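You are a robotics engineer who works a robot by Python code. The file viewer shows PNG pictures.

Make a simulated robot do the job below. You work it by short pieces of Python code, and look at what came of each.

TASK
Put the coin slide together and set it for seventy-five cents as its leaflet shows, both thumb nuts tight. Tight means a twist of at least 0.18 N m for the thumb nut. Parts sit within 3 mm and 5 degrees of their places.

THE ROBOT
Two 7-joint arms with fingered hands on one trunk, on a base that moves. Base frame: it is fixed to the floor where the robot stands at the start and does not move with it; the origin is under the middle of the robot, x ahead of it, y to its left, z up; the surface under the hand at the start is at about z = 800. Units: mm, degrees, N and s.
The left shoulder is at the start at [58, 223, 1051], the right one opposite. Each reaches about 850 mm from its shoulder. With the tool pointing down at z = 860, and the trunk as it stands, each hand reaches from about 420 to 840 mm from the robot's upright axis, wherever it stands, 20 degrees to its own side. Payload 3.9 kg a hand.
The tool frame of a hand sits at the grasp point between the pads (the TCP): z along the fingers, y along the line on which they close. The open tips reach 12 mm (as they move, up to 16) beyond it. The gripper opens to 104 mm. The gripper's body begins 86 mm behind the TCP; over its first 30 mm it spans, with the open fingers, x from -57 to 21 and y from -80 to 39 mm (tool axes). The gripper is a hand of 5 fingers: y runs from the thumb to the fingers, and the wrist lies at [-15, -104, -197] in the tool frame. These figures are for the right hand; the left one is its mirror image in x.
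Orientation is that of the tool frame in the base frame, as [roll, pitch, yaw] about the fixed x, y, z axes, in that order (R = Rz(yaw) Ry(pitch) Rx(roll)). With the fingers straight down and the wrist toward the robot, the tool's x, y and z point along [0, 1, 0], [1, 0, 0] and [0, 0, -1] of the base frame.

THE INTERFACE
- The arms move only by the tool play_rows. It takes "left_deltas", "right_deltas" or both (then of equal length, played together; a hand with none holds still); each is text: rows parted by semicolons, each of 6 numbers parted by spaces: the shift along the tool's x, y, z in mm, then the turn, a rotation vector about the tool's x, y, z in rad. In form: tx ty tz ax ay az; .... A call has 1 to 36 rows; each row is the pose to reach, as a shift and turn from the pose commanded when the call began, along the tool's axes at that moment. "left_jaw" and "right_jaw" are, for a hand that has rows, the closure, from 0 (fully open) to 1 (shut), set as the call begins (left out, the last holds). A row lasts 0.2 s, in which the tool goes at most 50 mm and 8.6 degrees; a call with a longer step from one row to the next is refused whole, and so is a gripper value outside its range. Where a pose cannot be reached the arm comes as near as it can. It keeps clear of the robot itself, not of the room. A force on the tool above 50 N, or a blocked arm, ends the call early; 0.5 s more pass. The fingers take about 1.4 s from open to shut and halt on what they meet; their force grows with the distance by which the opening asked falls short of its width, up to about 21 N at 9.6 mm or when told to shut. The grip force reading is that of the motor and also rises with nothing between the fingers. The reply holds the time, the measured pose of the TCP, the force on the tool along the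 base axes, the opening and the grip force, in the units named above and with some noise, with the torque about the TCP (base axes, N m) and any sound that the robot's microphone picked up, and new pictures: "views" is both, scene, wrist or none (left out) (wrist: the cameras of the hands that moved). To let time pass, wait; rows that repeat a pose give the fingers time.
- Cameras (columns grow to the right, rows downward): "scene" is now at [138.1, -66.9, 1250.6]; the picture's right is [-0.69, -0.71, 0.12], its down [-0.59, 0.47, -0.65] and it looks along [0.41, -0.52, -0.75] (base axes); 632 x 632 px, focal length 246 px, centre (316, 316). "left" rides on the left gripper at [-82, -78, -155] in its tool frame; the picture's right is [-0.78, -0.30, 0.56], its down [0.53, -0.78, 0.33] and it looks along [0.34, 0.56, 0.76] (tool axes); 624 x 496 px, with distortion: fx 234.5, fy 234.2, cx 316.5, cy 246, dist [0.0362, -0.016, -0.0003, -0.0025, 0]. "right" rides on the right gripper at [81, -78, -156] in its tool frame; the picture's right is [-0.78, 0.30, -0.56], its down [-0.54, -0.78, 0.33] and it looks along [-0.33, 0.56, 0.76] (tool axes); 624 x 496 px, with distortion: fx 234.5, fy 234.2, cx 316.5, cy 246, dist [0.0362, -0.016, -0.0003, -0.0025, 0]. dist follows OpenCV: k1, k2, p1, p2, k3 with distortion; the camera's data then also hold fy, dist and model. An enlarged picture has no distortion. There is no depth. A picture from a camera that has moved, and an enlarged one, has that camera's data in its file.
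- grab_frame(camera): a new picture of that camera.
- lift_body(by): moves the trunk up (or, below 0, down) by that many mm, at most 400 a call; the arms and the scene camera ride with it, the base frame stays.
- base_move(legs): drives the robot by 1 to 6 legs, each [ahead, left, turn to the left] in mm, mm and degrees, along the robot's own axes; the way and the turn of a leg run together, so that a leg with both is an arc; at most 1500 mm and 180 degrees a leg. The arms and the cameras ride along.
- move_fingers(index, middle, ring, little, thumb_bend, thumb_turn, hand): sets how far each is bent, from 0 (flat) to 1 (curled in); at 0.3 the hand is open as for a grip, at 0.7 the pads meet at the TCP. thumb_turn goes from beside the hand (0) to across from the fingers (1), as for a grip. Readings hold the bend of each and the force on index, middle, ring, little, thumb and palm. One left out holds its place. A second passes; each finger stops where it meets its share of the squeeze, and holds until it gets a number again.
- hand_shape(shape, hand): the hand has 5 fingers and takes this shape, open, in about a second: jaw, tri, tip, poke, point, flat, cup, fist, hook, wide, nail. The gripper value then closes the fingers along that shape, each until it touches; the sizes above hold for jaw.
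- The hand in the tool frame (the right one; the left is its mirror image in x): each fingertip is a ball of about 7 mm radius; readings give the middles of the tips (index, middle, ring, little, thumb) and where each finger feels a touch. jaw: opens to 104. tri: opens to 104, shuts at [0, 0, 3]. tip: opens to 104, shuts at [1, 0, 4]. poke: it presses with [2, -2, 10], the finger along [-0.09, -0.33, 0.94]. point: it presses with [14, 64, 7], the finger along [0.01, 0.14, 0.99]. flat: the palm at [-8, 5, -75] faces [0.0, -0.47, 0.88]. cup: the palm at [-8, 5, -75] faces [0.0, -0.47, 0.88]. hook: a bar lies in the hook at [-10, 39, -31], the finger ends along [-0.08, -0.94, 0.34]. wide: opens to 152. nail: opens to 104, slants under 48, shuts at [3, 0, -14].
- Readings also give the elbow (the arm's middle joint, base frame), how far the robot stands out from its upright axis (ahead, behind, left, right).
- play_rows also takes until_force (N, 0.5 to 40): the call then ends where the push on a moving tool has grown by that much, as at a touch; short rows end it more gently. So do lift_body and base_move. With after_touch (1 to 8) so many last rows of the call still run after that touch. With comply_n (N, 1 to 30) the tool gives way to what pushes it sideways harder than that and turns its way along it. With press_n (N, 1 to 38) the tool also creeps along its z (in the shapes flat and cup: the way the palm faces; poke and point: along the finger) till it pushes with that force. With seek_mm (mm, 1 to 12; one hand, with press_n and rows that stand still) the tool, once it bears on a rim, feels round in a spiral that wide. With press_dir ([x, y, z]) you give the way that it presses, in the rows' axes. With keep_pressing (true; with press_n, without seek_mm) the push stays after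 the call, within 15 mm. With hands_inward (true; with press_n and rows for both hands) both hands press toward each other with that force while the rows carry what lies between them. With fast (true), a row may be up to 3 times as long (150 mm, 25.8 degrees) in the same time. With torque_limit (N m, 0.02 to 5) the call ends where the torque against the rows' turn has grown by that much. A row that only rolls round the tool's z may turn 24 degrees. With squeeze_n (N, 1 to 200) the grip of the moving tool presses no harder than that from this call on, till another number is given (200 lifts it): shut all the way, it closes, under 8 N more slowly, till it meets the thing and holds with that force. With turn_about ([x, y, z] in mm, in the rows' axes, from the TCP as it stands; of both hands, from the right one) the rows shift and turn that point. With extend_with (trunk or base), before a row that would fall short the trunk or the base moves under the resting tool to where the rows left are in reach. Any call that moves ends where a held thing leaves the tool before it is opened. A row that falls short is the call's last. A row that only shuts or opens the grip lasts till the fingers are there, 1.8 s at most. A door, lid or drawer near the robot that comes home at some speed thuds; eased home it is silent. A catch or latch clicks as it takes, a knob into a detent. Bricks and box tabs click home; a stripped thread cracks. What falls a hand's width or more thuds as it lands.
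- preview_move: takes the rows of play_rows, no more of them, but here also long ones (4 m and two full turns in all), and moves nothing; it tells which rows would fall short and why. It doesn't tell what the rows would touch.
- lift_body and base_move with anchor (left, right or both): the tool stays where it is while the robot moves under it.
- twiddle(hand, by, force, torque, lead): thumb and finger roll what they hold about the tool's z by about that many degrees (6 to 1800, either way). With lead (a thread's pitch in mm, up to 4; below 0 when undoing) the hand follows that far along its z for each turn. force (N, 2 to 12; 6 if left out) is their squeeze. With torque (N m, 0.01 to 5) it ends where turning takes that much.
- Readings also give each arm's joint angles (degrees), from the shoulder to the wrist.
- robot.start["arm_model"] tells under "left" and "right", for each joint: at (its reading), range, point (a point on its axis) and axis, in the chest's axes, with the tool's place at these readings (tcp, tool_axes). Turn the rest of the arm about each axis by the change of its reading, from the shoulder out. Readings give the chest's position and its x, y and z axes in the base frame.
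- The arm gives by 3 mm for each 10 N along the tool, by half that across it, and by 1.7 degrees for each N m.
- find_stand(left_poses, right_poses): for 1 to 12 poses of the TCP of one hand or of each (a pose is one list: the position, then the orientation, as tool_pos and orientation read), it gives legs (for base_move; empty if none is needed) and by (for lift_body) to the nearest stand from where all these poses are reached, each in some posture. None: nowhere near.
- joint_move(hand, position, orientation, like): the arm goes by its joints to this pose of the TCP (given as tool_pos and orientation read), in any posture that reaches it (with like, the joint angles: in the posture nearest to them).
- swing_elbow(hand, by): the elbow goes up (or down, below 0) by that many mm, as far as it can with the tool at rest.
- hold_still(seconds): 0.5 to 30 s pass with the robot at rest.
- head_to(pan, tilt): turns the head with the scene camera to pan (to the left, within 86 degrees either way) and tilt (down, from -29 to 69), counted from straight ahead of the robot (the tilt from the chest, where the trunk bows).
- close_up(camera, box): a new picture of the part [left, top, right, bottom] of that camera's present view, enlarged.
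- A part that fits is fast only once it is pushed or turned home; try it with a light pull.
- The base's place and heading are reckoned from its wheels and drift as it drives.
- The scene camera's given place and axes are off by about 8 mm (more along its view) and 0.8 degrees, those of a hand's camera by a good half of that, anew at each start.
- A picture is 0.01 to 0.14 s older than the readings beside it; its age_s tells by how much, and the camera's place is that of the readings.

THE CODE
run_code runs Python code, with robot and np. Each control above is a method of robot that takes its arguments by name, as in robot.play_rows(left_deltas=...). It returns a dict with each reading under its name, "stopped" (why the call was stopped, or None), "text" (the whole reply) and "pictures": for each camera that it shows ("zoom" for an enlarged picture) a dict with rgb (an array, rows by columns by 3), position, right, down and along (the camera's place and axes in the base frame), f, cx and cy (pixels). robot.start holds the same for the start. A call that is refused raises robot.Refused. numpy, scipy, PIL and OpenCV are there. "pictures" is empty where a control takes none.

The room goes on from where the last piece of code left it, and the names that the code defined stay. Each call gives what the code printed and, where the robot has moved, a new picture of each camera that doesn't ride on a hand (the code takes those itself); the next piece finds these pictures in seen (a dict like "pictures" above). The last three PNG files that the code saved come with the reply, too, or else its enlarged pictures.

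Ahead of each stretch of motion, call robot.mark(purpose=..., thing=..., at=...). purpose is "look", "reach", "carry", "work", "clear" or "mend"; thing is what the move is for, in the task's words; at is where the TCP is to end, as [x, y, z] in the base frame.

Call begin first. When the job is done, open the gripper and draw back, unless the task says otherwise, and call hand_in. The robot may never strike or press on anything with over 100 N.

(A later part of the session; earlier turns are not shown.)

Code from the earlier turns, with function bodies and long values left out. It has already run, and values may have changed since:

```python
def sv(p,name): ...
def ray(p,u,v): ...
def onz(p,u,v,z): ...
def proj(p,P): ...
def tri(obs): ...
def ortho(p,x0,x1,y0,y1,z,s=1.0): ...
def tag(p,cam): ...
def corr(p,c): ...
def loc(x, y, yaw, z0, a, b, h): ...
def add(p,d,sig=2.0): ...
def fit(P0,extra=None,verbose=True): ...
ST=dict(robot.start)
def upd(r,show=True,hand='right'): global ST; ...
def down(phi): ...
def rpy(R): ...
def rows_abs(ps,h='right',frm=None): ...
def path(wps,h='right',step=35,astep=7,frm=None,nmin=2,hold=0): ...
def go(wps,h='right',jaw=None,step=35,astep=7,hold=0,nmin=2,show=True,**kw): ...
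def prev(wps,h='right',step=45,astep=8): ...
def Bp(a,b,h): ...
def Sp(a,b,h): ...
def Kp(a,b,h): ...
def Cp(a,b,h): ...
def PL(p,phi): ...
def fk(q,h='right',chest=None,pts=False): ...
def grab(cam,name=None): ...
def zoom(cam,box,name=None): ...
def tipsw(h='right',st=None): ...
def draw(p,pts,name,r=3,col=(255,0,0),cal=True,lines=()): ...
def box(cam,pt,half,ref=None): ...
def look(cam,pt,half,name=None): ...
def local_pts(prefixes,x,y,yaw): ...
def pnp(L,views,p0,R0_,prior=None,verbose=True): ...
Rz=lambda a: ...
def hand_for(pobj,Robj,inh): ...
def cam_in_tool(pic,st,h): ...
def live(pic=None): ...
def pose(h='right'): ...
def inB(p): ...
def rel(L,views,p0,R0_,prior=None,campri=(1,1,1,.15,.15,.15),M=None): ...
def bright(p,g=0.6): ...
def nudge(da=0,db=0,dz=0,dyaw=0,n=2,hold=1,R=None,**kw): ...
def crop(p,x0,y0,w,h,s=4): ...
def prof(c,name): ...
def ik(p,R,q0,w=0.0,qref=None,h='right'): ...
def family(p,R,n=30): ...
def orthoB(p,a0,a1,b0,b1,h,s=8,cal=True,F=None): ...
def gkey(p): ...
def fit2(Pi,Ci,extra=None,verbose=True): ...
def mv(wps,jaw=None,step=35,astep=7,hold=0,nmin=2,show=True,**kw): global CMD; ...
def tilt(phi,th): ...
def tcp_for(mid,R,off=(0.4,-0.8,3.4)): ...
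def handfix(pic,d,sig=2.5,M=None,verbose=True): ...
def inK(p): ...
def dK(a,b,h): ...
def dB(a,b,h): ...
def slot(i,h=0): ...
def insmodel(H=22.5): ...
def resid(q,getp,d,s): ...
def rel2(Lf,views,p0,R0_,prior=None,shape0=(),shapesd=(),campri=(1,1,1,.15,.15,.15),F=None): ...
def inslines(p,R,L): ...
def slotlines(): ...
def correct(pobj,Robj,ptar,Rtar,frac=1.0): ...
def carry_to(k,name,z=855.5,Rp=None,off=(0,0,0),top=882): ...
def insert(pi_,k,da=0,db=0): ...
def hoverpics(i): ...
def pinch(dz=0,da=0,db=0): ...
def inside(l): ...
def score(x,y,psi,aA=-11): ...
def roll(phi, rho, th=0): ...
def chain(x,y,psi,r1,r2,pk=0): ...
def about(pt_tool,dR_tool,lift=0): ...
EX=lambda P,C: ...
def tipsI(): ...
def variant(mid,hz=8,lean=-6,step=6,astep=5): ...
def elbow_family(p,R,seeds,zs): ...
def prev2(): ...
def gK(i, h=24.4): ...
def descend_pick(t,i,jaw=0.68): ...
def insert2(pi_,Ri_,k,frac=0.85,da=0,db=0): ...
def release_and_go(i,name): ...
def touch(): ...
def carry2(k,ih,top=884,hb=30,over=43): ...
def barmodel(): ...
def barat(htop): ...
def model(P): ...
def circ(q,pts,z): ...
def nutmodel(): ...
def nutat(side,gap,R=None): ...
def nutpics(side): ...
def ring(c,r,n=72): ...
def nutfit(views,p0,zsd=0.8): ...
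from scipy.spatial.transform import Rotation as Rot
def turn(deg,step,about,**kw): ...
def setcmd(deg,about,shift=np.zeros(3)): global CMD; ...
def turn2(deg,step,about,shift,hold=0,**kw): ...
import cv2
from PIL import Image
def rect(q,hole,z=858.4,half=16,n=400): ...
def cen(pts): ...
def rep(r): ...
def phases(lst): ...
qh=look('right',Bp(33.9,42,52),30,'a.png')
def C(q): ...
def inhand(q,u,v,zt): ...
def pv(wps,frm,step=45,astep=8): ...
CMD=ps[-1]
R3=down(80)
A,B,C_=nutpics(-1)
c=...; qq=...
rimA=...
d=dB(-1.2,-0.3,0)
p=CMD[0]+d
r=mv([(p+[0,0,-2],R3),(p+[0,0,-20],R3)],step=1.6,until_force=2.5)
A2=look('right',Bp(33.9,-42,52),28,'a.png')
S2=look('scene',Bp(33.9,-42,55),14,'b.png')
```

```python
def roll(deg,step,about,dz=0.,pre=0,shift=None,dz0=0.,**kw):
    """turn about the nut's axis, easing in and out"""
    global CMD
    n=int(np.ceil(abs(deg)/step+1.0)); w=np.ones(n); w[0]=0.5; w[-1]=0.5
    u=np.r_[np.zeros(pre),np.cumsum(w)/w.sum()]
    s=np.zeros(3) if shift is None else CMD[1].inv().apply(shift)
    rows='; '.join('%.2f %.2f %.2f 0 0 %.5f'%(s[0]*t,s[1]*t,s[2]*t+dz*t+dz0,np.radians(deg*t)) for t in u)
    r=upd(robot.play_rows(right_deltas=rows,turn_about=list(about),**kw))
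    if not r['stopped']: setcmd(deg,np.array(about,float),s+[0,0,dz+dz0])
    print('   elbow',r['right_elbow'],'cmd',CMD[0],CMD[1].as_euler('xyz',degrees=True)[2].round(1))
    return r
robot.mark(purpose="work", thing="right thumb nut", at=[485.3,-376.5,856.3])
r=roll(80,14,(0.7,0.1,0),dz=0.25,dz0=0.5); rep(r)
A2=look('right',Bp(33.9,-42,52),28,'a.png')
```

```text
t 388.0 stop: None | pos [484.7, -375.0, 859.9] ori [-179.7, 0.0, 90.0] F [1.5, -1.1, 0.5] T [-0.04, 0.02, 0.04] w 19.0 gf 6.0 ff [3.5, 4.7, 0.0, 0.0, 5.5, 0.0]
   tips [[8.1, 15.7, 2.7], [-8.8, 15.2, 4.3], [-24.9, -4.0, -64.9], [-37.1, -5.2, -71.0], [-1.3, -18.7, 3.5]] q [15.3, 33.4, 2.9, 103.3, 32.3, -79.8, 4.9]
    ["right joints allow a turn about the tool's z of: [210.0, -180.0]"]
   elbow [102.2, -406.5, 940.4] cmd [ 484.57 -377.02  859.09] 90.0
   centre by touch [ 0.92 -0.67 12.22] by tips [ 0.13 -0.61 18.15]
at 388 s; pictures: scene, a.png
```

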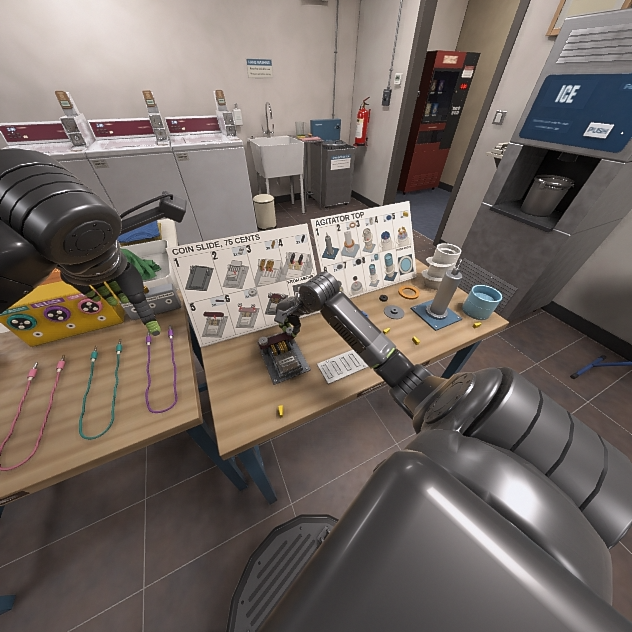

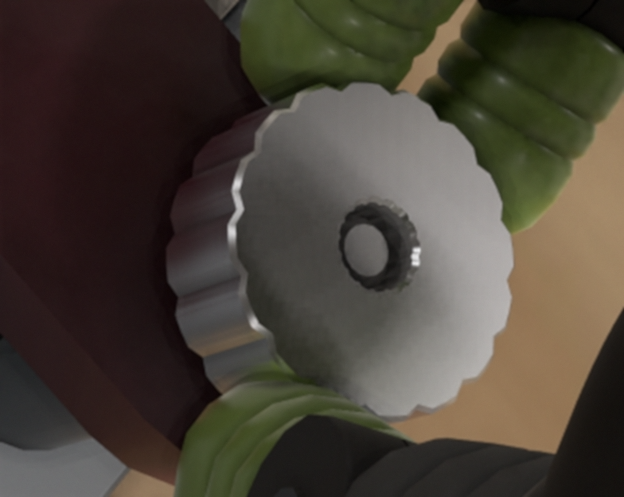

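```python
AB=(0.6,-0.1,0)
r=roll(70,16,AB,dz=0.2); rep(r)
A2=look('right',Bp(33.9,-42,52),28,'a.png')
```

```text
t 389.7 stop: None | pos [483.6, -375.6, 859.2] ori [179.7, 0.3, 20.3] F [-0.1, -3.4, 0.4] T [0.01, 0.0, 0.0] w 19.1 gf 9.4 ff [4.4, 5.8, 0.0, 0.0, 7.3, 0.0]
   tips [[8.6, 16.1, 2.6], [-8.8, 15.2, 4.3], [-24.9, -4.0, -64.9], [-37.1, -5.2, -71.0], [-0.6, -17.9, 2.6]] q [25.5, 14.0, -2.9, 98.3, -21.4, -106.6, 59.3]
    ["right joints allow a turn about the tool's z of: [140.0, -250.0]"]
   elbow [163.8, -301.9, 915.8] cmd [ 483.94 -376.72  858.89] 20.0
   centre by touch [ 0.01  0.22 12.62] by tips [ 0.71 -0.01 17.94]
at 390 s; pictures: scene, a.png
```

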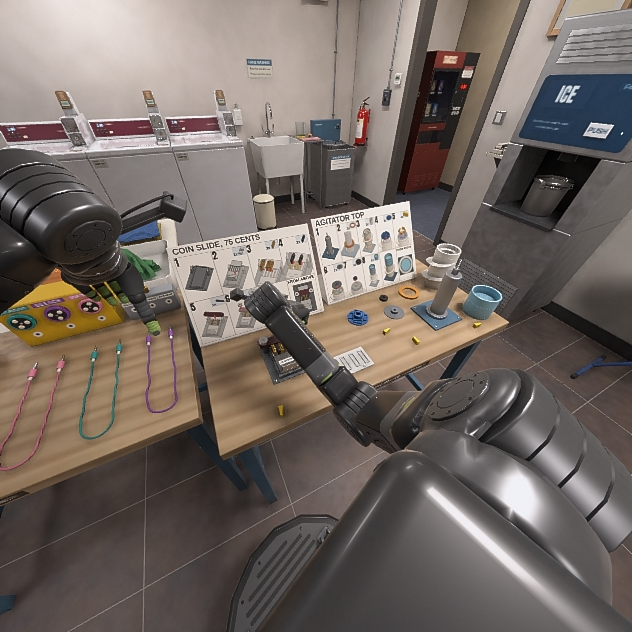

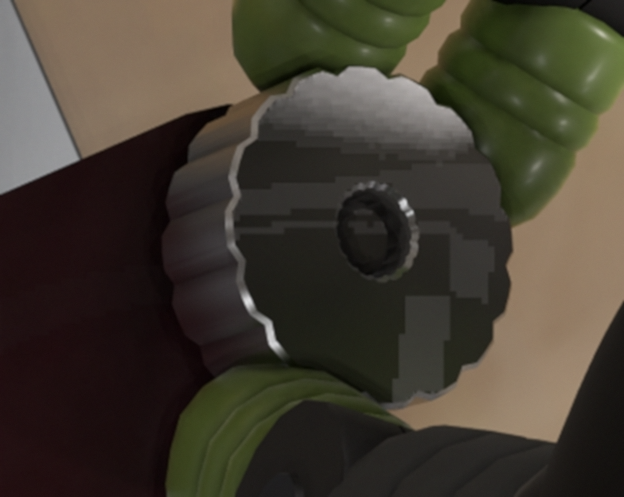

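```python
def stroke(deg=155,lead=1.0):
    r=roll(-deg,22,AB,pre=1,right_jaw=0.66)
    if r['stopped']: return r
    r=roll(deg,19,AB,dz=lead*deg/360,pre=1,right_jaw=1.0,squeeze_n=9); rep(r)
    return r
for i in range(3):
    r=stroke()
    if r['stopped'] or abs(r['right_ft_torque'][2])>0.075 or np.linalg.norm(r['right_wrist_force'])>8: break
A2=look('right',Bp(33.9,-42,52),20,'a.png')
print(proj(C(A2),np.array([Bp(33.9,-42,h) for h in (56.3,58.1,59.1)])))
```

```text
t 393.7 stop: None | pos [483.9, -374.6, 857.8] ori [-179.9, -0.1, 175.4] F [0.1, -0.3, 0.2] T [0.0, 0.0, -0.01] w 35.4 gf 0.1 ff [0.0, 0.1, 0.0, 0.1, 0.0, 0.0]
   tips [[8.9, 24.5, 4.0], [-8.9, 24.4, 4.0], [-24.6, -7.3, -54.3], [-35.9, -8.4, -62.0], [0.5, -26.0, 2.5]] q [40.8, 40.3, -14.3, 64.3, 78.2, -99.8, -84.9]
    ["right joints allow a turn about the tool's z of: [290.0, -90.0]"]
   elbow [192.1, -430.8, 1018.1] cmd [ 485.08 -376.37  858.89] 175.0
t 397.0 stop: None | pos [484.7, -376.0, 857.7] ori [-179.9, -0.3, 20.0] F [4.7, -1.6, -0.8] T [-0.02, -0.03, 0.02] w 19.8 gf 8.4 ff [6.0, 4.1, 0.0, 0.0, 6.4, 0.0]
   tips [[9.0, 15.1, 4.3], [-8.9, 14.3, 3.2], [-25.6, -4.1, -64.8], [-36.8, -6.1, -69.8], [1.3, -17.0, 1.7]] q [25.3, 14.9, -3.5, 98.6, -20.0, -106.7, 60.7]
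    ["right joints allow a turn about the tool's z of: [140.0, -250.0]"]
   elbow [162.9, -306.6, 917.4] cmd [ 483.94 -376.72  858.46] 20.0
   centre by touch [ 0.61 -0.4  12.91] by tips [ 0.7   0.12 17.13]
t 400.7 stop: None | pos [483.5, -374.8, 857.2] ori [179.8, -0.2, 175.5] F [-0.3, 0.6, 0.5] T [-0.01, -0.02, -0.01] w 34.1 gf 0.1 ff [0.0, 0.1, 0.0, 0.1, 0.1, 0.0]
   tips [[8.9, 24.3, 3.6], [-7.8, 24.1, 3.8], [-25.0, -7.0, -55.5], [-36.8, -8.6, -62.5], [0.4, -26.1, 2.9]] q [40.8, 40.5, -14.6, 64.2, 78.9, -99.7, -85.1]
    ["right joints allow a turn about the tool's z of: [290.0, -90.0]"]
   elbow [192.2, -433.6, 1015.5] cmd [ 485.08 -376.37  858.46] 175.0
t 404.2 stop: None | pos [484.3, -376.0, 858.8] ori [179.9, -0.5, 19.8] F [5.4, 0.4, -0.7] T [0.02, -0.09, 0.01] w 16.7 gf 9.1 ff [7.2, 3.2, 0.0, 0.1, 7.9, 0.0]
   tips [[9.2, 16.1, 4.5], [-9.4, 15.4, 4.1], [-25.2, -4.4, -66.0], [-37.2, -6.0, -71.2], [0.0, -17.1, 3.3]] q [25.4, 16.6, -5.4, 98.7, -18.2, -107.5, 62.9]
    ["right joints allow a turn about the tool's z of: [140.0, -250.0]"]
   elbow [164.3, -311.2, 920.3] cmd [ 483.94 -376.72  858.03] 20.0
   centre by touch [ 0.37  0.62 12.63] by tips [ 0.47  0.64 17.75]
t 409.0 stop: None | pos [485.5, -375.1, 858.1] ori [179.7, -0.2, 175.5] F [-0.3, 0.5, -0.5] T [0.02, 0.01, -0.01] w 35.0 gf 0.1 ff [0.1, 0.0, 0.0, 0.0, 0.1, 0.0]
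   tips [[8.9, 23.7, 4.2], [-8.7, 24.7, 4.5], [-25.2, -6.5, -54.7], [-36.4, -7.9, -62.6], [-0.2, -25.7, 3.4]] q [41.7, 41.5, -17.0, 63.5, 80.7, -98.5, -85.1]
    ["right joints allow a turn about the tool's z of: [290.0, -90.0]"]
   elbow [195.2, -439.7, 1018.8] cmd [ 485.08 -376.37  858.03] 175.0
t 412.2 stop: None | pos [484.5, -375.5, 857.8] ori [180.0, -0.4, 20.0] F [2.1, -0.9, 0.2] T [0.0, 0.01, 0.0] w 17.4 gf 9.1 ff [5.6, 4.7, 0.1, 0.0, 7.0, 0.0]
   tips [[9.7, 15.1, 3.9], [-9.0, 14.4, 4.7], [-25.3, -4.2, -65.6], [-37.3, -6.0, -70.4], [0.3, -18.0, 2.7]] q [25.4, 18.3, -6.8, 98.7, -15.9, -107.6, 64.6]
    ["right joints allow a turn about the tool's z of: [140.0, -250.0]"]
   elbow [161.7, -322.8, 920.1] cmd [ 483.94 -376.72  857.6 ] 20.0
   centre by touch [ 0.52  0.17 12.47] by tips [ 0.91 -0.29 17.72]
[[354.4  238.03]
 [371.51 231.78]
 [381.12 228.26]]
at 412 s; pictures: scene, a.png
```

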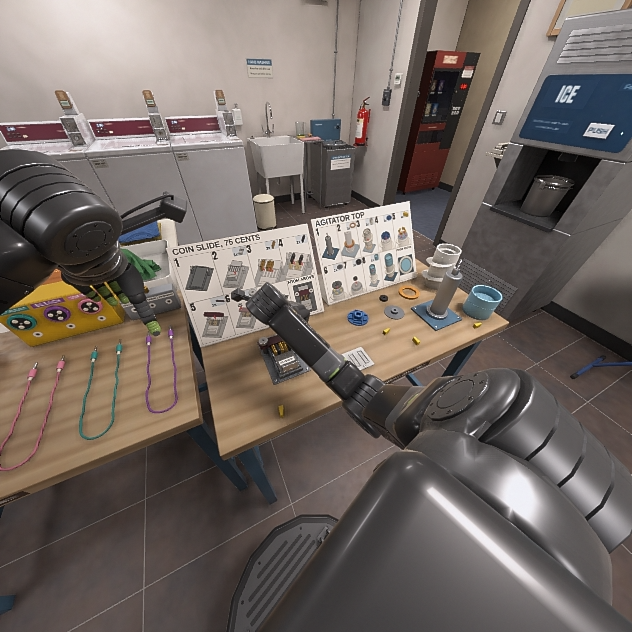

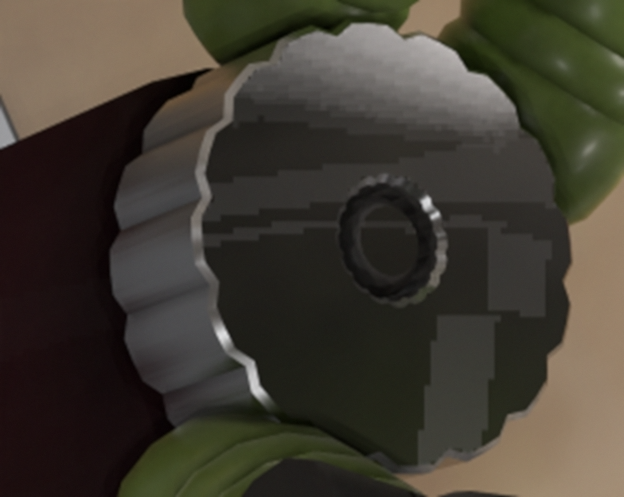

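```python
for i in range(4):
    r=stroke(lead=0.9)
    if r['stopped'] or abs(r['right_ft_torque'][2])>0.065 or np.linalg.norm(r['right_wrist_force'])>8: break
A2=look('right',Bp(33.9,-42,52),20,'a.png'); sv(bright(A2,0.6),'a.png')
print(proj(C(A2),np.array([Bp(33.9,-42,h) for h in (56.3,58.1,59.1)])))
```

```text
t 415.6 stop: None | pos [484.4, -374.6, 857.0] ori [179.7, -0.1, 175.2] F [0.1, -0.6, -0.7] T [0.01, 0.01, -0.02] w 34.7 gf 0.0 ff [0.0, 0.0, 0.0, 0.0, 0.0, 0.0]
   tips [[9.0, 23.9, 4.0], [-9.7, 25.1, 4.3], [-24.8, -8.2, -56.0], [-37.1, -8.6, -61.8], [0.7, -25.9, 2.3]] q [41.7, 42.3, -18.4, 63.8, 82.0, -97.4, -84.6]
    ["right joints allow a turn about the tool's z of: [290.0, -90.0]"]
   elbow [190.5, -438.2, 1024.0] cmd [ 485.08 -376.37  857.6 ] 175.0
t 418.7 stop: None | pos [485.0, -377.2, 857.4] ori [-179.8, 0.0, 19.6] F [4.8, -1.8, 0.7] T [-0.03, -0.06, 0.05] w 18.1 gf 9.3 ff [7.5, 3.3, 0.0, 0.0, 7.3, 0.1]
   tips [[9.5, 14.9, 4.7], [-9.2, 15.3, 3.7], [-25.8, -3.9, -66.4], [-37.6, -5.2, -71.6], [1.1, -18.7, 2.6]] q [26.1, 19.7, -8.4, 98.3, -14.4, -108.6, 66.1]
    ["right joints allow a turn about the tool's z of: [140.0, -250.0]"]
   elbow [164.8, -330.5, 925.2] cmd [ 483.94 -376.72  857.21] 20.0
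   centre by touch [ 0.65  0.06 12.57] by tips [-0.18 -0.53 18.22]
t 422.4 stop: None | pos [483.9, -374.0, 857.0] ori [179.6, -0.3, 175.4] F [0.5, -0.2, 0.2] T [-0.02, 0.0, 0.0] w 35.5 gf 0.1 ff [0.0, 0.0, 0.1, 0.0, 0.1, 0.1]
   tips [[8.6, 25.3, 4.5], [-7.9, 25.0, 4.1], [-25.7, -7.6, -56.4], [-36.4, -9.3, -61.3], [-0.2, -25.4, 3.5]] q [42.1, 42.7, -19.4, 63.7, 82.8, -97.2, -84.7]
    ["right joints allow a turn about the tool's z of: [290.0, -90.0]"]
   elbow [193.6, -440.0, 1022.4] cmd [ 485.08 -376.37  857.21] 175.0
t 425.7 stop: None | pos [485.8, -377.1, 856.3] ori [180.0, -0.4, 20.2] F [5.9, -1.8, -0.6] T [-0.01, 0.0, 0.03] w 18.6 gf 9.0 ff [6.5, 4.7, 0.0, 0.0, 7.2, 0.0]
   tips [[10.8, 14.6, 3.7], [-8.7, 12.8, 4.5], [-24.9, -5.6, -64.7], [-36.7, -4.7, -71.1], [0.0, -18.5, 1.9]] q [26.0, 21.5, -9.8, 98.7, -12.2, -108.5, 67.6]
    ["right joints allow a turn about the tool's z of: [140.0, -250.0]"]
   elbow [161.7, -341.7, 926.4] cmd [ 483.94 -376.72  856.83] 20.0
   centre by touch [ 1.37 -0.27 12.34] by tips [ 2.4  -0.97 17.69]
t 429.6 stop: None | pos [485.1, -373.9, 859.1] ori [179.6, -0.1, 175.3] F [-0.5, -0.4, 0.2] T [0.02, 0.02, 0.0] w 34.8 gf 0.0 ff [0.0, 0.1, 0.1, 0.1, 0.0, 0.0]
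   tips [[8.1, 24.3, 5.0], [-9.3, 23.4, 4.5], [-24.5, -6.9, -56.4], [-36.3, -7.9, -62.0], [-0.1, -26.2, 2.3]] q [42.5, 43.5, -21.1, 63.8, 84.1, -96.1, -84.4]
    ["right joints allow a turn about the tool's z of: [290.0, -90.0]"]
   elbow [190.6, -442.4, 1027.3] cmd [ 485.08 -376.37  856.83] 175.0
t 432.8 stop: None | pos [485.4, -377.4, 857.3] ori [-180.0, -0.4, 20.4] F [4.1, -1.7, 0.2] T [-0.05, -0.06, 0.0] w 16.9 gf 9.3 ff [8.7, 3.5, 0.1, 0.0, 7.5, 0.0]
   tips [[8.9, 13.3, 3.8], [-8.8, 14.4, 3.9], [-25.2, -5.6, -66.1], [-36.5, -6.5, -71.7], [0.9, -19.0, 2.7]] q [26.5, 23.2, -11.4, 98.6, -10.1, -108.8, 69.3]
    ["right joints allow a turn about the tool's z of: [140.0, -250.0]"]
   elbow [166.3, -348.8, 932.1] cmd [ 483.94 -376.72  856.44] 20.0
   centre by touch [ 1.22 -1.09 12.61] by tips [-0.9  -1.41 17.68]
t 436.9 stop: None | pos [483.6, -373.6, 856.3] ori [179.9, -0.1, 175.6] F [0.1, 0.2, 0.3] T [-0.01, -0.01, -0.02] w 34.7 gf 0.0 ff [0.1, 0.1, 0.0, 0.0, 0.0, 0.0]
   tips [[9.2, 25.6, 4.1], [-9.5, 24.7, 3.8], [-25.2, -7.1, -55.4], [-36.0, -8.2, -61.8], [0.3, -25.6, 3.0]] q [42.7, 44.2, -22.5, 64.3, 85.2, -95.6, -84.4]
    ["right joints allow a turn about the tool's z of: [290.0, -90.0]"]
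   elbow [188.5, -446.6, 1027.0] cmd [ 485.08 -376.37  856.44] 175.0
t 440.6 stop: None | pos [484.6, -375.7, 857.2] ori [-179.9, -0.2, 19.8] F [3.5, -0.9, -0.3] T [-0.01, 0.01, 0.01] w 18.3 gf 9.7 ff [6.6, 4.1, 0.0, 0.0, 7.7, 0.0]
   tips [[9.2, 15.3, 3.1], [-8.9, 14.1, 3.6], [-25.1, -5.5, -65.2], [-36.5, -5.7, -69.9], [0.8, -18.3, 3.6]] q [26.9, 24.1, -12.9, 98.4, -8.9, -109.4, 71.1]
    ["right joints allow a turn about the tool's z of: [140.0, -250.0]"]
   elbow [164.2, -355.3, 931.2] cmd [ 483.94 -376.72  856.05] 20.0
   centre by touch [-0.64  0.7  12.57] by tips [ 1.16 -0.54 17.76]
[[348.14 237.22]
 [365.54 231.15]
 [375.32 227.74]]
at 441 s; pictures: scene, a.png
```

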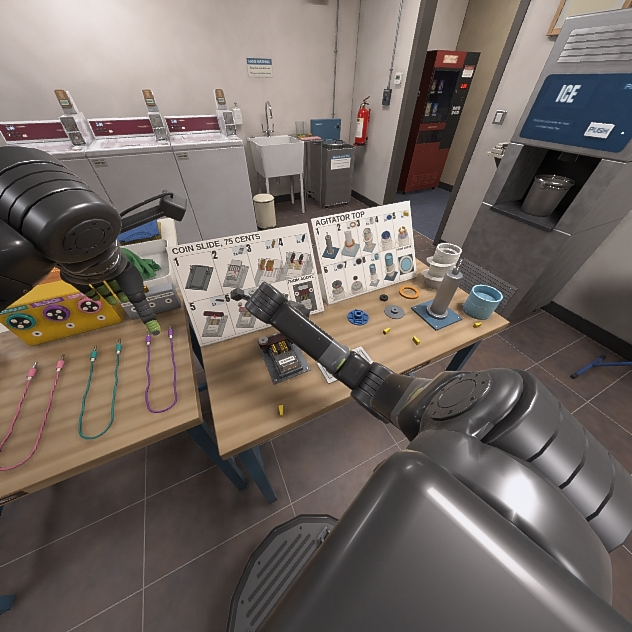

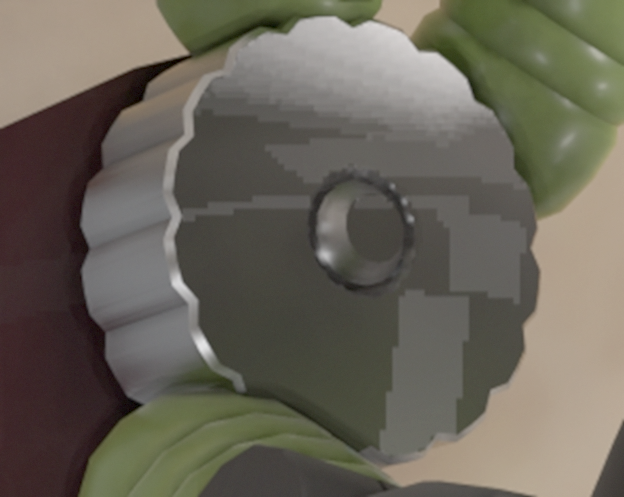

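```python
def sync_yaw(r,about):
    global CMD
    y=r['right_orientation'][2]; y0=CMD[1].as_euler('xyz',degrees=True)[2]
    setcmd(((y0-y+180)%360)-180 if abs(y0-y)<180 else y0-y,np.array(about,float))
for i in range(2):
    r=roll(-155,22,AB,pre=1,right_jaw=0.66)
    r=roll(155,14,AB,dz=0.2,pre=1,right_jaw=1.0,squeeze_n=13,torque_limit=0.10); rep(r)
    if r['stopped']: sync_yaw(r,AB); break
    if abs(r['right_ft_torque'][2])>0.07 or np.linalg.norm(r['right_wrist_force'])>9: break
A2=look('right',Bp(33.9,-42,52),20,'a.png'); sv(bright(A2,0.6),'a.png')
print(CMD[0],CMD[1].as_euler('xyz',degrees=True))
```

```text
t 444.7 stop: None | pos [486.5, -373.8, 856.3] ori [179.7, -0.3, 175.5] F [-0.6, -0.7, 3.4] T [0.06, 0.0, 0.0] w 35.5 gf 0.1 ff [2.8, 0.0, 0.0, 0.0, 0.0, 0.1]
   tips [[8.5, 23.7, 4.0], [-7.6, 25.3, 3.9], [-24.4, -7.2, -54.9], [-36.2, -8.3, -62.1], [-0.2, -24.6, 3.5]] q [44.0, 44.4, -24.5, 62.7, 86.3, -94.7, -84.7]
    ["right joints allow a turn about the tool's z of: [290.0, -90.0]"]
   elbow [190.7, -441.9, 1032.2] cmd [ 485.08 -376.37  856.05] 175.0
t 448.9 stop: None | pos [484.5, -379.3, 856.8] ori [179.9, 0.3, 20.1] F [-5.6, -7.2, 1.8] T [-0.08, 0.0, 0.05] w 13.3 gf 13.1 ff [8.7, 10.2, 0.0, 0.0, 11.5, 0.1]
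   tips [[8.6, 12.0, 4.8], [-9.5, 10.9, 4.9], [-24.2, -4.2, -66.3], [-37.0, -5.9, -70.1], [-0.3, -20.1, 4.0]] q [27.8, 26.4, -15.3, 97.6, -6.1, -109.5, 73.0]
    ["right joints allow a turn about the tool's z of: [10.0, -250.0]"]
   elbow [168.7, -365.9, 941.3] cmd [ 483.94 -376.72  855.85] 20.0
   centre by touch [ 0.65 -2.73 11.87] by tips [ 0.43 -3.02 17.1 ]
[ 483.94 -376.72  855.85] [180.   0.  20.]
at 449 s; pictures: scene, a.png
```

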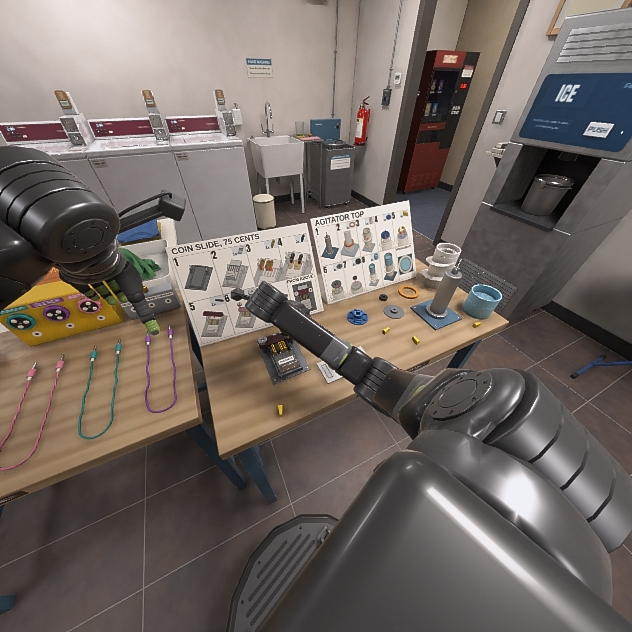

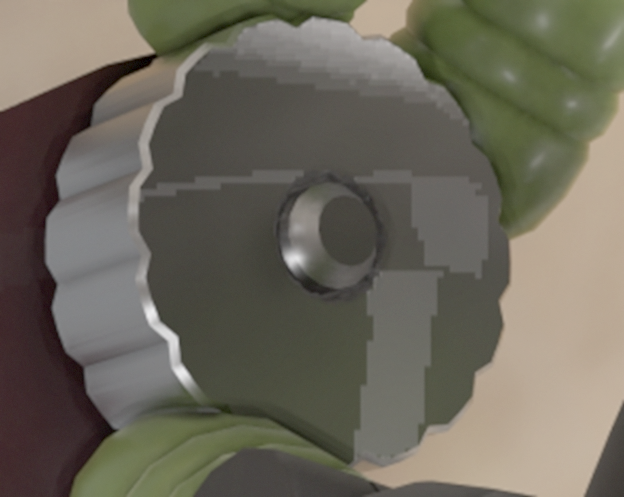

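```python
print(ST['robot x, y, heading'])
want=np.array([484.6,-378.2,857.0]); 
R1_=CMD[1]*Rot.from_rotvec([0,0,np.radians(-100)])
sh=want-(CMD[0]+CMD[1].apply(AB)-R1_.apply(AB))
r=roll(-100,20,AB,pre=1,shift=np.array([sh[0],sh[1],0]),dz0=-1.15,right_jaw=0.66)
A2=look('right',Bp(33.9,-42,52),28,'a.png'); sv(bright(A2,0.7),'a.png')
print(live(A2)[0])
```

```text
[-0.3, -1.8, -0.1]
t 450.7 stop: None | pos [486.5, -376.7, 855.9] ori [179.8, 0.1, 120.3] F [-0.3, 1.1, -0.4] T [0.0, -0.01, 0.01] w 36.0 gf 0.0 ff [0.0, 0.1, 0.0, 0.0, 0.0, 0.0]
   tips [[8.5, 25.1, 3.9], [-10.0, 25.1, 4.0], [-24.7, -6.8, -54.9], [-35.9, -8.3, -62.6], [0.3, -26.2, 2.5]] q [21.3, 52.1, -13.5, 92.8, 67.3, -65.6, -21.3]
    ["right joints allow a turn about the tool's z of: [110.0, -150.0]"]
   elbow [107.0, -480.4, 1015.8] cmd [ 484.6 -378.2  857. ] 120.0
[ 487.99 -376.03  856.13]
at 451 s; pictures: scene, a.png
```

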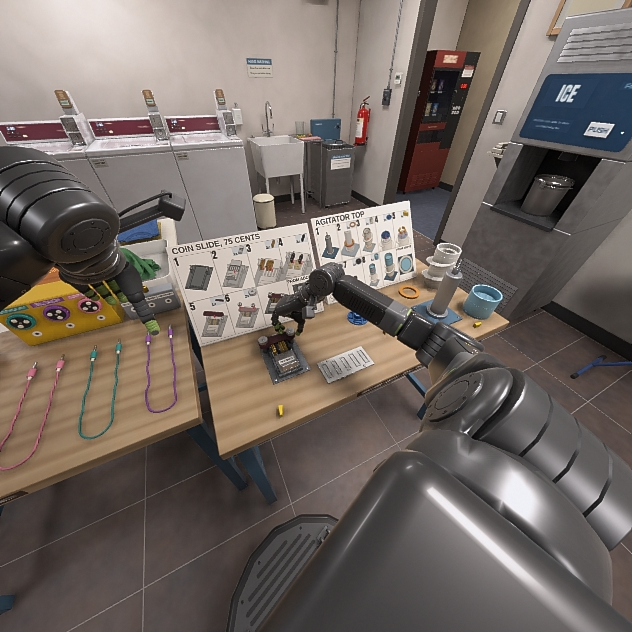

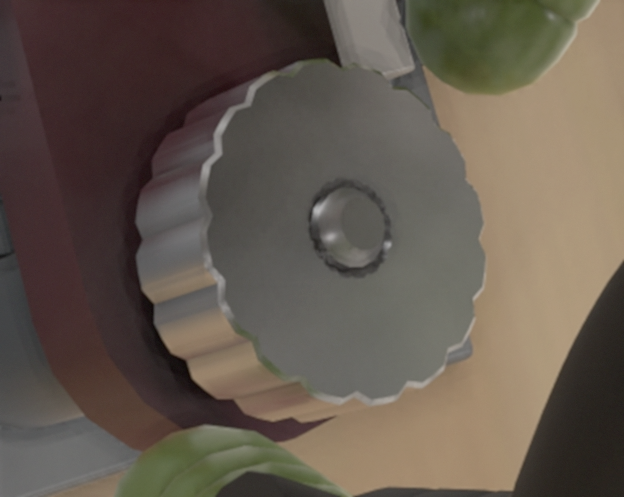

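```python
for zt in (-1,-1.5,-2,-2.5): print(inhand(A2,351,228,zt))
S2=look('scene',Bp(33.9,-42,52),14,'b.png')
```

```text
[-0.14 -0.46 -1.  ]
[ 0.12 -0.7  -1.5 ]
[ 0.38 -0.95 -2.  ]
[ 0.64 -1.19 -2.5 ]
at 451 s; pictures: b.png
```

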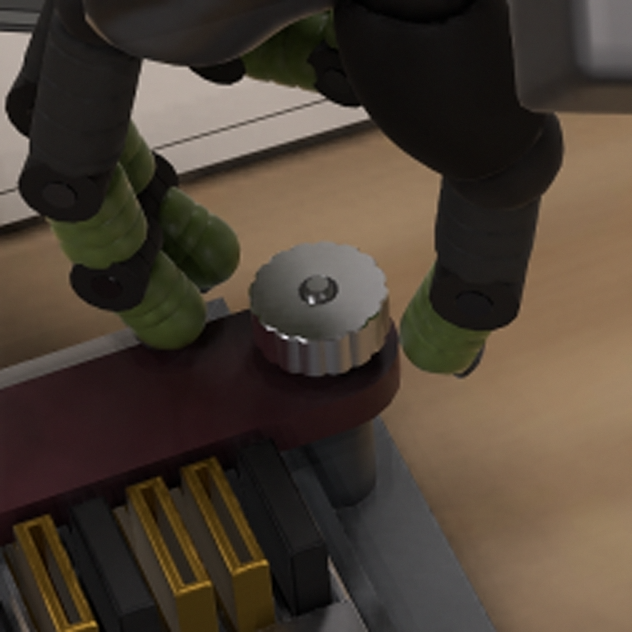

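```python
r=mv([(CMD[0]+CMD[1].apply([-0.7,-1.5,-0.3]),CMD[1])],jaw=1.0,squeeze_n=200,hold=3); rep(r)
qf=look('right',Bp(33.9,-42,52),30,'c.png')
AB=(0.5,0.3,0)
r=roll(70,5,AB,torque_limit=0.16); rep(r)
if r['stopped']: sync_yaw(r,AB)
qg=look('right',Bp(33.9,-42,52),30,'a.png')
```

```text
t 453.6 stop: None | pos [485.4, -377.4, 853.9] ori [179.7, 0.0, 120.0] F [8.8, -1.6, -0.6] T [0.02, -0.05, -0.06] w 17.1 gf 20.9 ff [10.5, 12.5, 0.0, 0.0, 15.9, 0.1]
   tips [[8.6, 15.8, 3.4], [-8.9, 12.8, 4.4], [-24.5, -3.9, -66.0], [-37.5, -5.9, -71.3], [-0.3, -17.5, 1.9]] q [20.2, 52.6, -12.8, 93.4, 67.5, -65.2, -21.1]
    ["right joints allow a turn about the tool's z of: [110.0, -150.0]"]
   cmd [ 483.65 -379.56  857.3 ] meas-cmd [ 2.39  0.75 -2.37]
   centre by touch [ 2.3   0.29 13.03] by tips [ 2.37 -0.37 17.33]
t 456.9 stop: None | pos [481.7, -377.8, 855.8] ori [-179.9, 0.0, 50.3] F [1.0, -3.2, -0.4] T [-0.03, -0.04, 0.03] w 15.6 gf 20.8 ff [11.6, 10.8, 0.0, 0.0, 17.6, 0.0]
   tips [[8.6, 15.8, 3.4], [-8.7, 10.6, 2.5], [-24.5, -3.9, -66.0], [-37.5, -5.9, -71.3], [0.4, -17.6, 1.9]] q [20.4, 36.8, -13.6, 106.0, 10.8, -92.6, 54.5]
    ["right joints allow a turn about the tool's z of: [40.0, -220.0]"]
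   elbow [123.3, -416.9, 952.0] cmd [ 483.11 -379.16  857.3 ] 50.0
   centre by touch [ 4.03  0.44 12.38] by tips [ 4.16 -0.82 17.2 ]
at 457 s; pictures: scene, c.png, a.png
```

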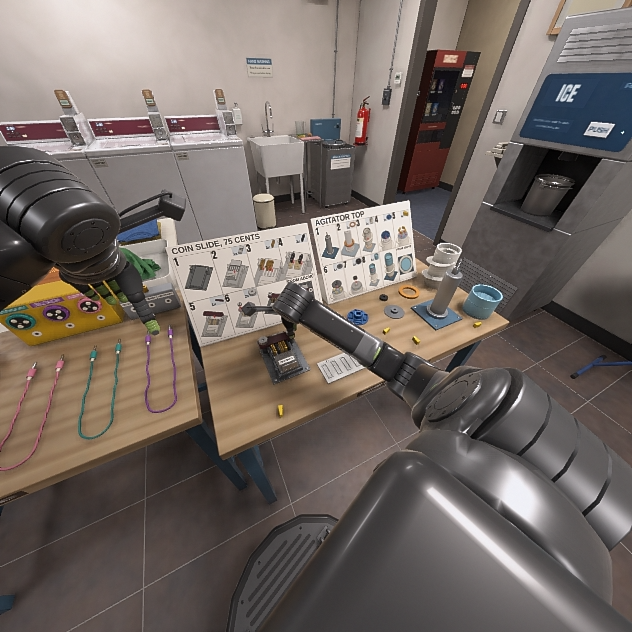

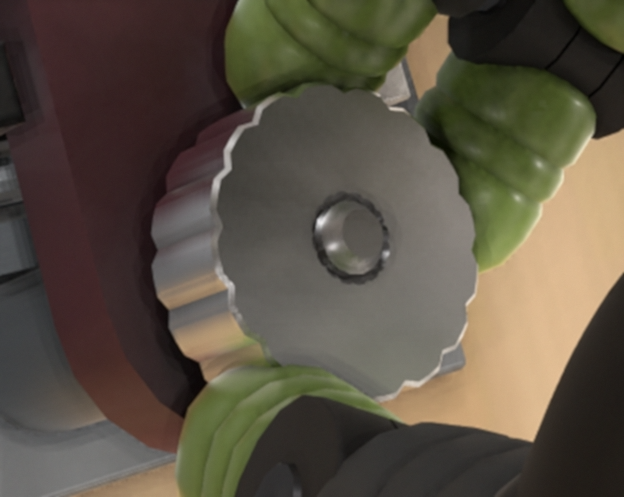

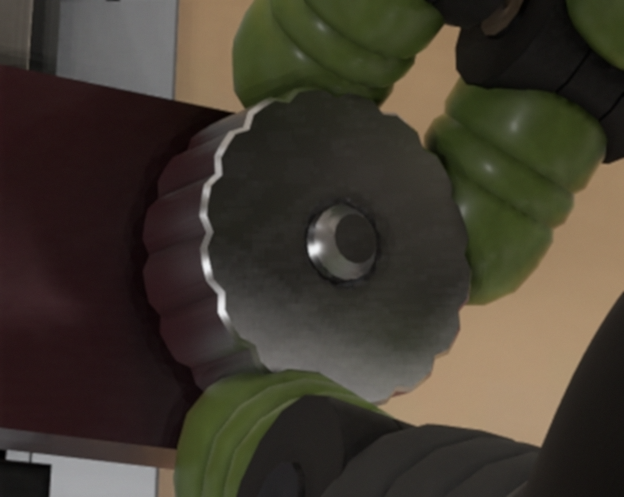

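```python
def crop(q,c,h=55,s=5):
    im=bright(q,0.6)['rgb'] if isinstance(bright(q,0.6),dict) else bright(q,0.6)
    a=np.array(im)[c[1]-h:c[1]+h,c[0]-h:c[0]+h]
    return cv2.resize(a,None,fx=s,fy=s,interpolation=cv2.INTER_CUBIC)
Image.fromarray(np.hstack([crop(qh,(336,227)),crop(qg,(343,241))])).save('a.png')
print(qh['f'],qg['f'])
```

```text
2428.8 2428.8
at 457 s; pictures: a.png
```

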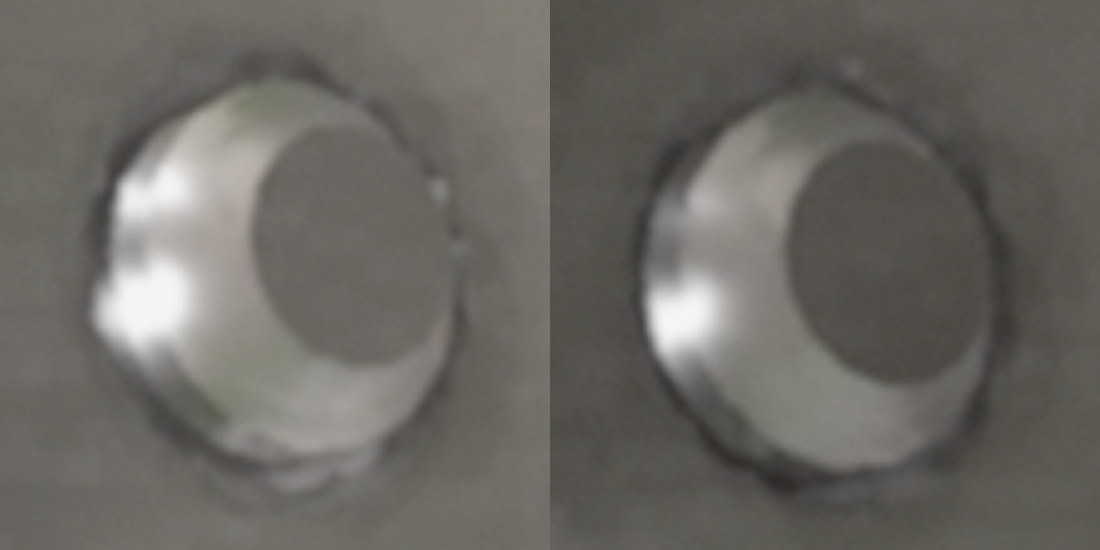

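```python
AB=(0.6,-0.1,0)
want=np.array([484.4,-377.3,857.8]); 
R1_=CMD[1]*Rot.from_rotvec([0,0,np.radians(-90)])
sh=want-(CMD[0]+CMD[1].apply(AB)-R1_.apply(AB))
r=roll(-90,20,AB,pre=1,shift=np.array([sh[0],sh[1],0]),dz0=-0.5,right_jaw=0.66)
r=roll(80,8,AB,pre=1,right_jaw=1.0,squeeze_n=10,torque_limit=0.08); rep(r)
if r['stopped']: sync_yaw(r,AB)
qg=look('right',Bp(33.9,-42,52),30,'a.png')
```

```text
t 459.8 stop: None | pos [482.7, -376.1, 856.8] ori [179.9, -0.2, 140.4] F [0.1, 0.1, 0.5] T [0.02, 0.01, -0.02] w 35.6 gf 0.1 ff [0.0, 0.0, 0.0, 0.0, 0.1, 0.0]
   tips [[8.4, 24.0, 4.0], [-8.5, 25.4, 4.4], [-24.5, -8.1, -56.4], [-35.5, -8.5, -61.7], [-0.1, -25.5, 2.8]] q [27.8, 52.1, -17.3, 84.0, 81.1, -72.6, -46.6]
    ["right joints allow a turn about the tool's z of: [130.0, -130.0]"]
   elbow [128.5, -477.8, 1020.8] cmd [ 484.4 -377.3  857.8] 140.0
t 463.4 stop: None | pos [484.5, -375.0, 857.9] ori [179.9, -0.5, 60.6] F [5.5, 5.1, 0.5] T [0.0, -0.01, 0.03] w 17.7 gf 10.4 ff [7.8, 4.8, 0.1, 0.0, 7.9, 0.0]
   tips [[9.4, 13.7, 3.4], [-9.1, 17.1, 3.8], [-25.3, -4.1, -64.9], [-37.1, -6.0, -69.9], [0.1, -17.4, 3.1]] q [19.3, 42.0, -14.8, 106.9, 18.7, -85.2, 49.3]
    ["right joints allow a turn about the tool's z of: [50.0, -210.0]"]
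   elbow [112.0, -439.6, 969.5] cmd [ 483.66 -377.56  857.8 ] 60.0
   centre by touch [-0.77  0.53 12.64] by tips [-2.62  0.35 17.96]
at 463 s; pictures: scene, a.png
```

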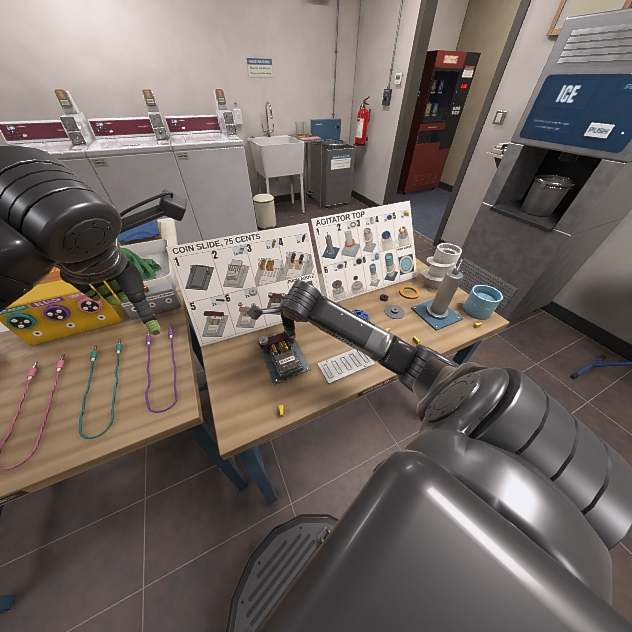

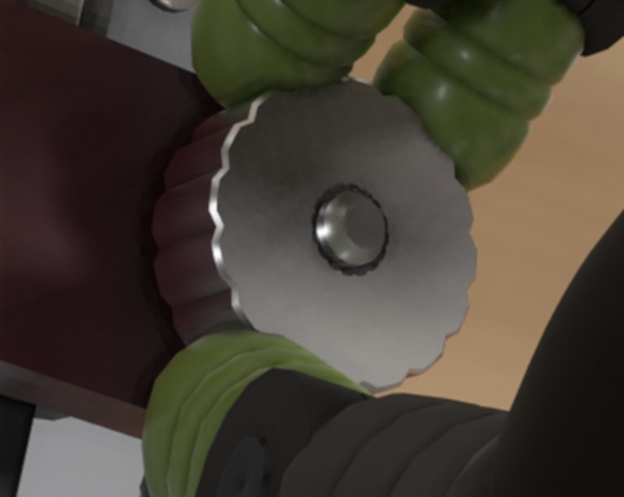

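```python
qf=qg
r=roll(42,6,(-0.5,0.2,0),shift=down(-45).apply([-1.0,0,0]),squeeze_n=13,torque_limit=0.10); rep(r)
if r['stopped']: sync_yaw(r,AB)
qg=look('right',Bp(33.9,-42,52),30,'a.png')
```

```text
t 465.4 stop: None | pos [485.9, -376.0, 858.1] ori [179.9, -0.3, 18.5] F [6.0, 3.1, 0.2] T [0.0, -0.04, 0.07] w 16.4 gf 12.3 ff [9.4, 5.0, 0.0, 0.1, 12.1, 0.0]
   tips [[10.2, 14.0, 4.2], [-9.0, 15.4, 2.9], [-25.3, -4.1, -64.9], [-37.1, -6.0, -69.9], [-2.0, -16.5, 2.6]] q [28.3, 27.9, -17.3, 98.2, -4.3, -110.6, 76.7]
    ["right joints allow a turn about the tool's z of: [140.0, -250.0]"]
   elbow [167.3, -371.6, 944.8] cmd [ 483.29 -378.46  857.8 ] 18.0
   centre by touch [-0.95  0.4  12.06] by tips [-0.43  0.56 17.13]
at 465 s; pictures: scene, a.png
```

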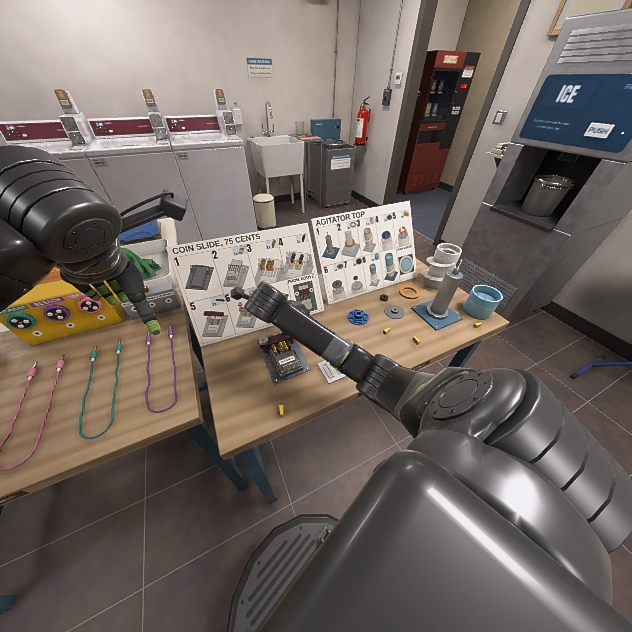

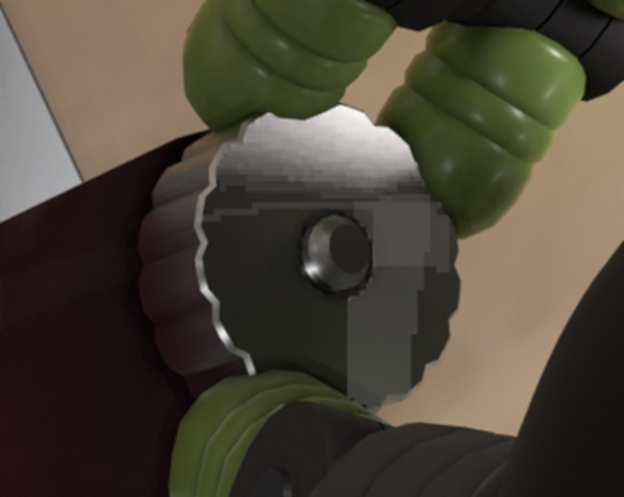

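```python
AB=(0.6,-0.1,0)
want=np.array([483.9,-378.2,857.4]); 
R1_=CMD[1]*Rot.from_rotvec([0,0,np.radians(-72)])
sh=want-(CMD[0]+CMD[1].apply(AB)-R1_.apply(AB))
r=roll(-72,18,AB,pre=1,shift=np.array([sh[0],sh[1],0]),dz0=0.4,right_jaw=0.66)
A2=look('right',Bp(33.9,-42,52),30,'a.png')
print(live(A2)[0])
```

```text
t 468.8 stop: None | pos [482.3, -375.7, 858.7] ori [-179.6, 0.0, 90.5] F [-0.2, -0.5, -0.4] T [0.04, 0.01, 0.01] w 36.9 gf 0.1 ff [0.0, 0.0, 0.0, 0.0, 0.0, 0.0]
   tips [[8.0, 25.3, 4.5], [-8.5, 24.1, 4.0], [-24.8, -6.6, -56.6], [-36.8, -8.1, -62.1], [-0.2, -26.5, 3.2]] q [17.0, 50.4, -12.8, 103.4, 42.0, -69.0, 19.2]
    ["right joints allow a turn about the tool's z of: [80.0, -180.0]"]
   elbow [94.0, -471.0, 998.8] cmd [ 483.9 -378.2  857.4] 90.0
[ 483.52 -378.1   857.5 ]
at 469 s; pictures: scene, a.png
```

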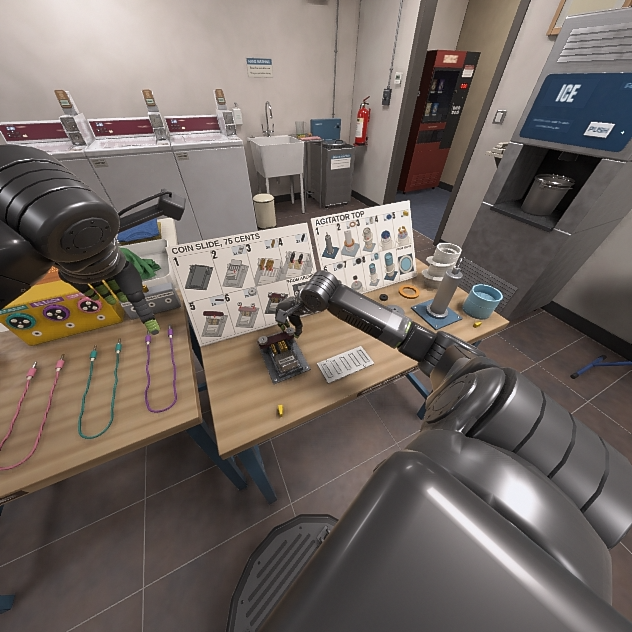

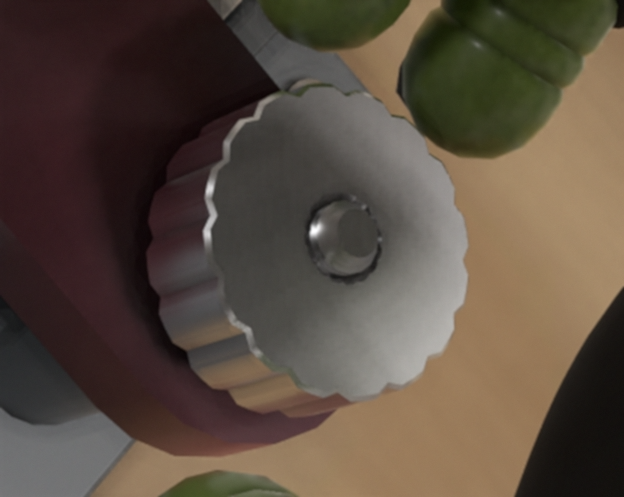

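```python
for zt in (0,-1,-1.5,-2): print(inhand(A2,344,238,zt))
```

```text
[ 0.85  2.73 -0.  ]
[ 1.36  2.22 -1.  ]
[ 1.62  1.97 -1.5 ]
[ 1.88  1.72 -2.  ]
at 469 s; pictures: none, as the robot has not moved
```

```python
r=mv([(CMD[0]+CMD[1].apply([0.2,1.0,0.4]),CMD[1])],jaw=1.0,squeeze_n=200,hold=3); rep(r)
qf=look('right',Bp(33.9,-42,52),30,'c.png')
t=r['right_touch']; f=r['right_fingertips']
c0=(cen([t[0],t[1],t[4]])+cen([f[0],f[1],f[4]]))/2
if abs(c0[0]-0.6)<2.2:
    AB=(float(c0[0]),float(c0[1]),0)
    r=roll(28,2.5,AB,shift=down(-14).apply([0.5*(c0[0]-0.8),-1.0,0]),torque_limit=0.26); rep(r)
    if r['stopped']: sync_yaw(r,AB)
    qg=look('right',Bp(33.9,-42,52),30,'a.png')
```

```text
t 470.9 stop: None | pos [482.3, -376.7, 856.3] ori [-179.7, -0.3, 90.3] F [-0.5, -0.9, 1.4] T [-0.03, -0.01, -0.04] w 18.0 gf 21.7 ff [8.2, 10.4, 0.0, 0.0, 19.8, 0.0]
   tips [[8.9, 15.9, 3.6], [-8.2, 15.4, 3.1], [-25.3, -6.3, -63.8], [-36.8, -5.9, -69.1], [0.3, -16.3, 2.2]] q [17.1, 50.1, -12.9, 103.3, 41.7, -68.9, 19.4]
    ["right joints allow a turn about the tool's z of: [80.0, -180.0]"]
   cmd [ 484.9 -378.   857. ] meas-cmd [-1.75  1.38 -0.5 ]
   centre by touch [ 0.76  1.46 12.36] by tips [ 0.78  0.82 17.13]
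t 475.6 stop: None | pos [483.3, -374.3, 855.7] ori [-179.8, 0.0, 62.8] F [1.1, 0.5, 0.3] T [0.01, -0.01, 0.2] w 18.0 gf 20.5 ff [12.9, 9.9, 0.0, 0.0, 20.1, 0.0]
   tips [[8.9, 16.6, 3.4], [-8.8, 16.0, 4.8], [-26.5, -5.8, -66.4], [-37.0, -5.0, -70.2], [-1.4, -16.1, 1.6]] q [19.0, 41.9, -14.0, 106.8, 19.6, -84.7, 46.5]
    ["right joints allow a turn about the tool's z of: [50.0, -210.0]"]
   elbow [110.1, -438.6, 964.7] cmd [ 483.7  -377.15  857.  ] 62.0
   centre by touch [ 0.06  1.42 12.62] by tips [ 0.56  1.25 17.47]
at 476 s; pictures: scene, c.png, a.png
```

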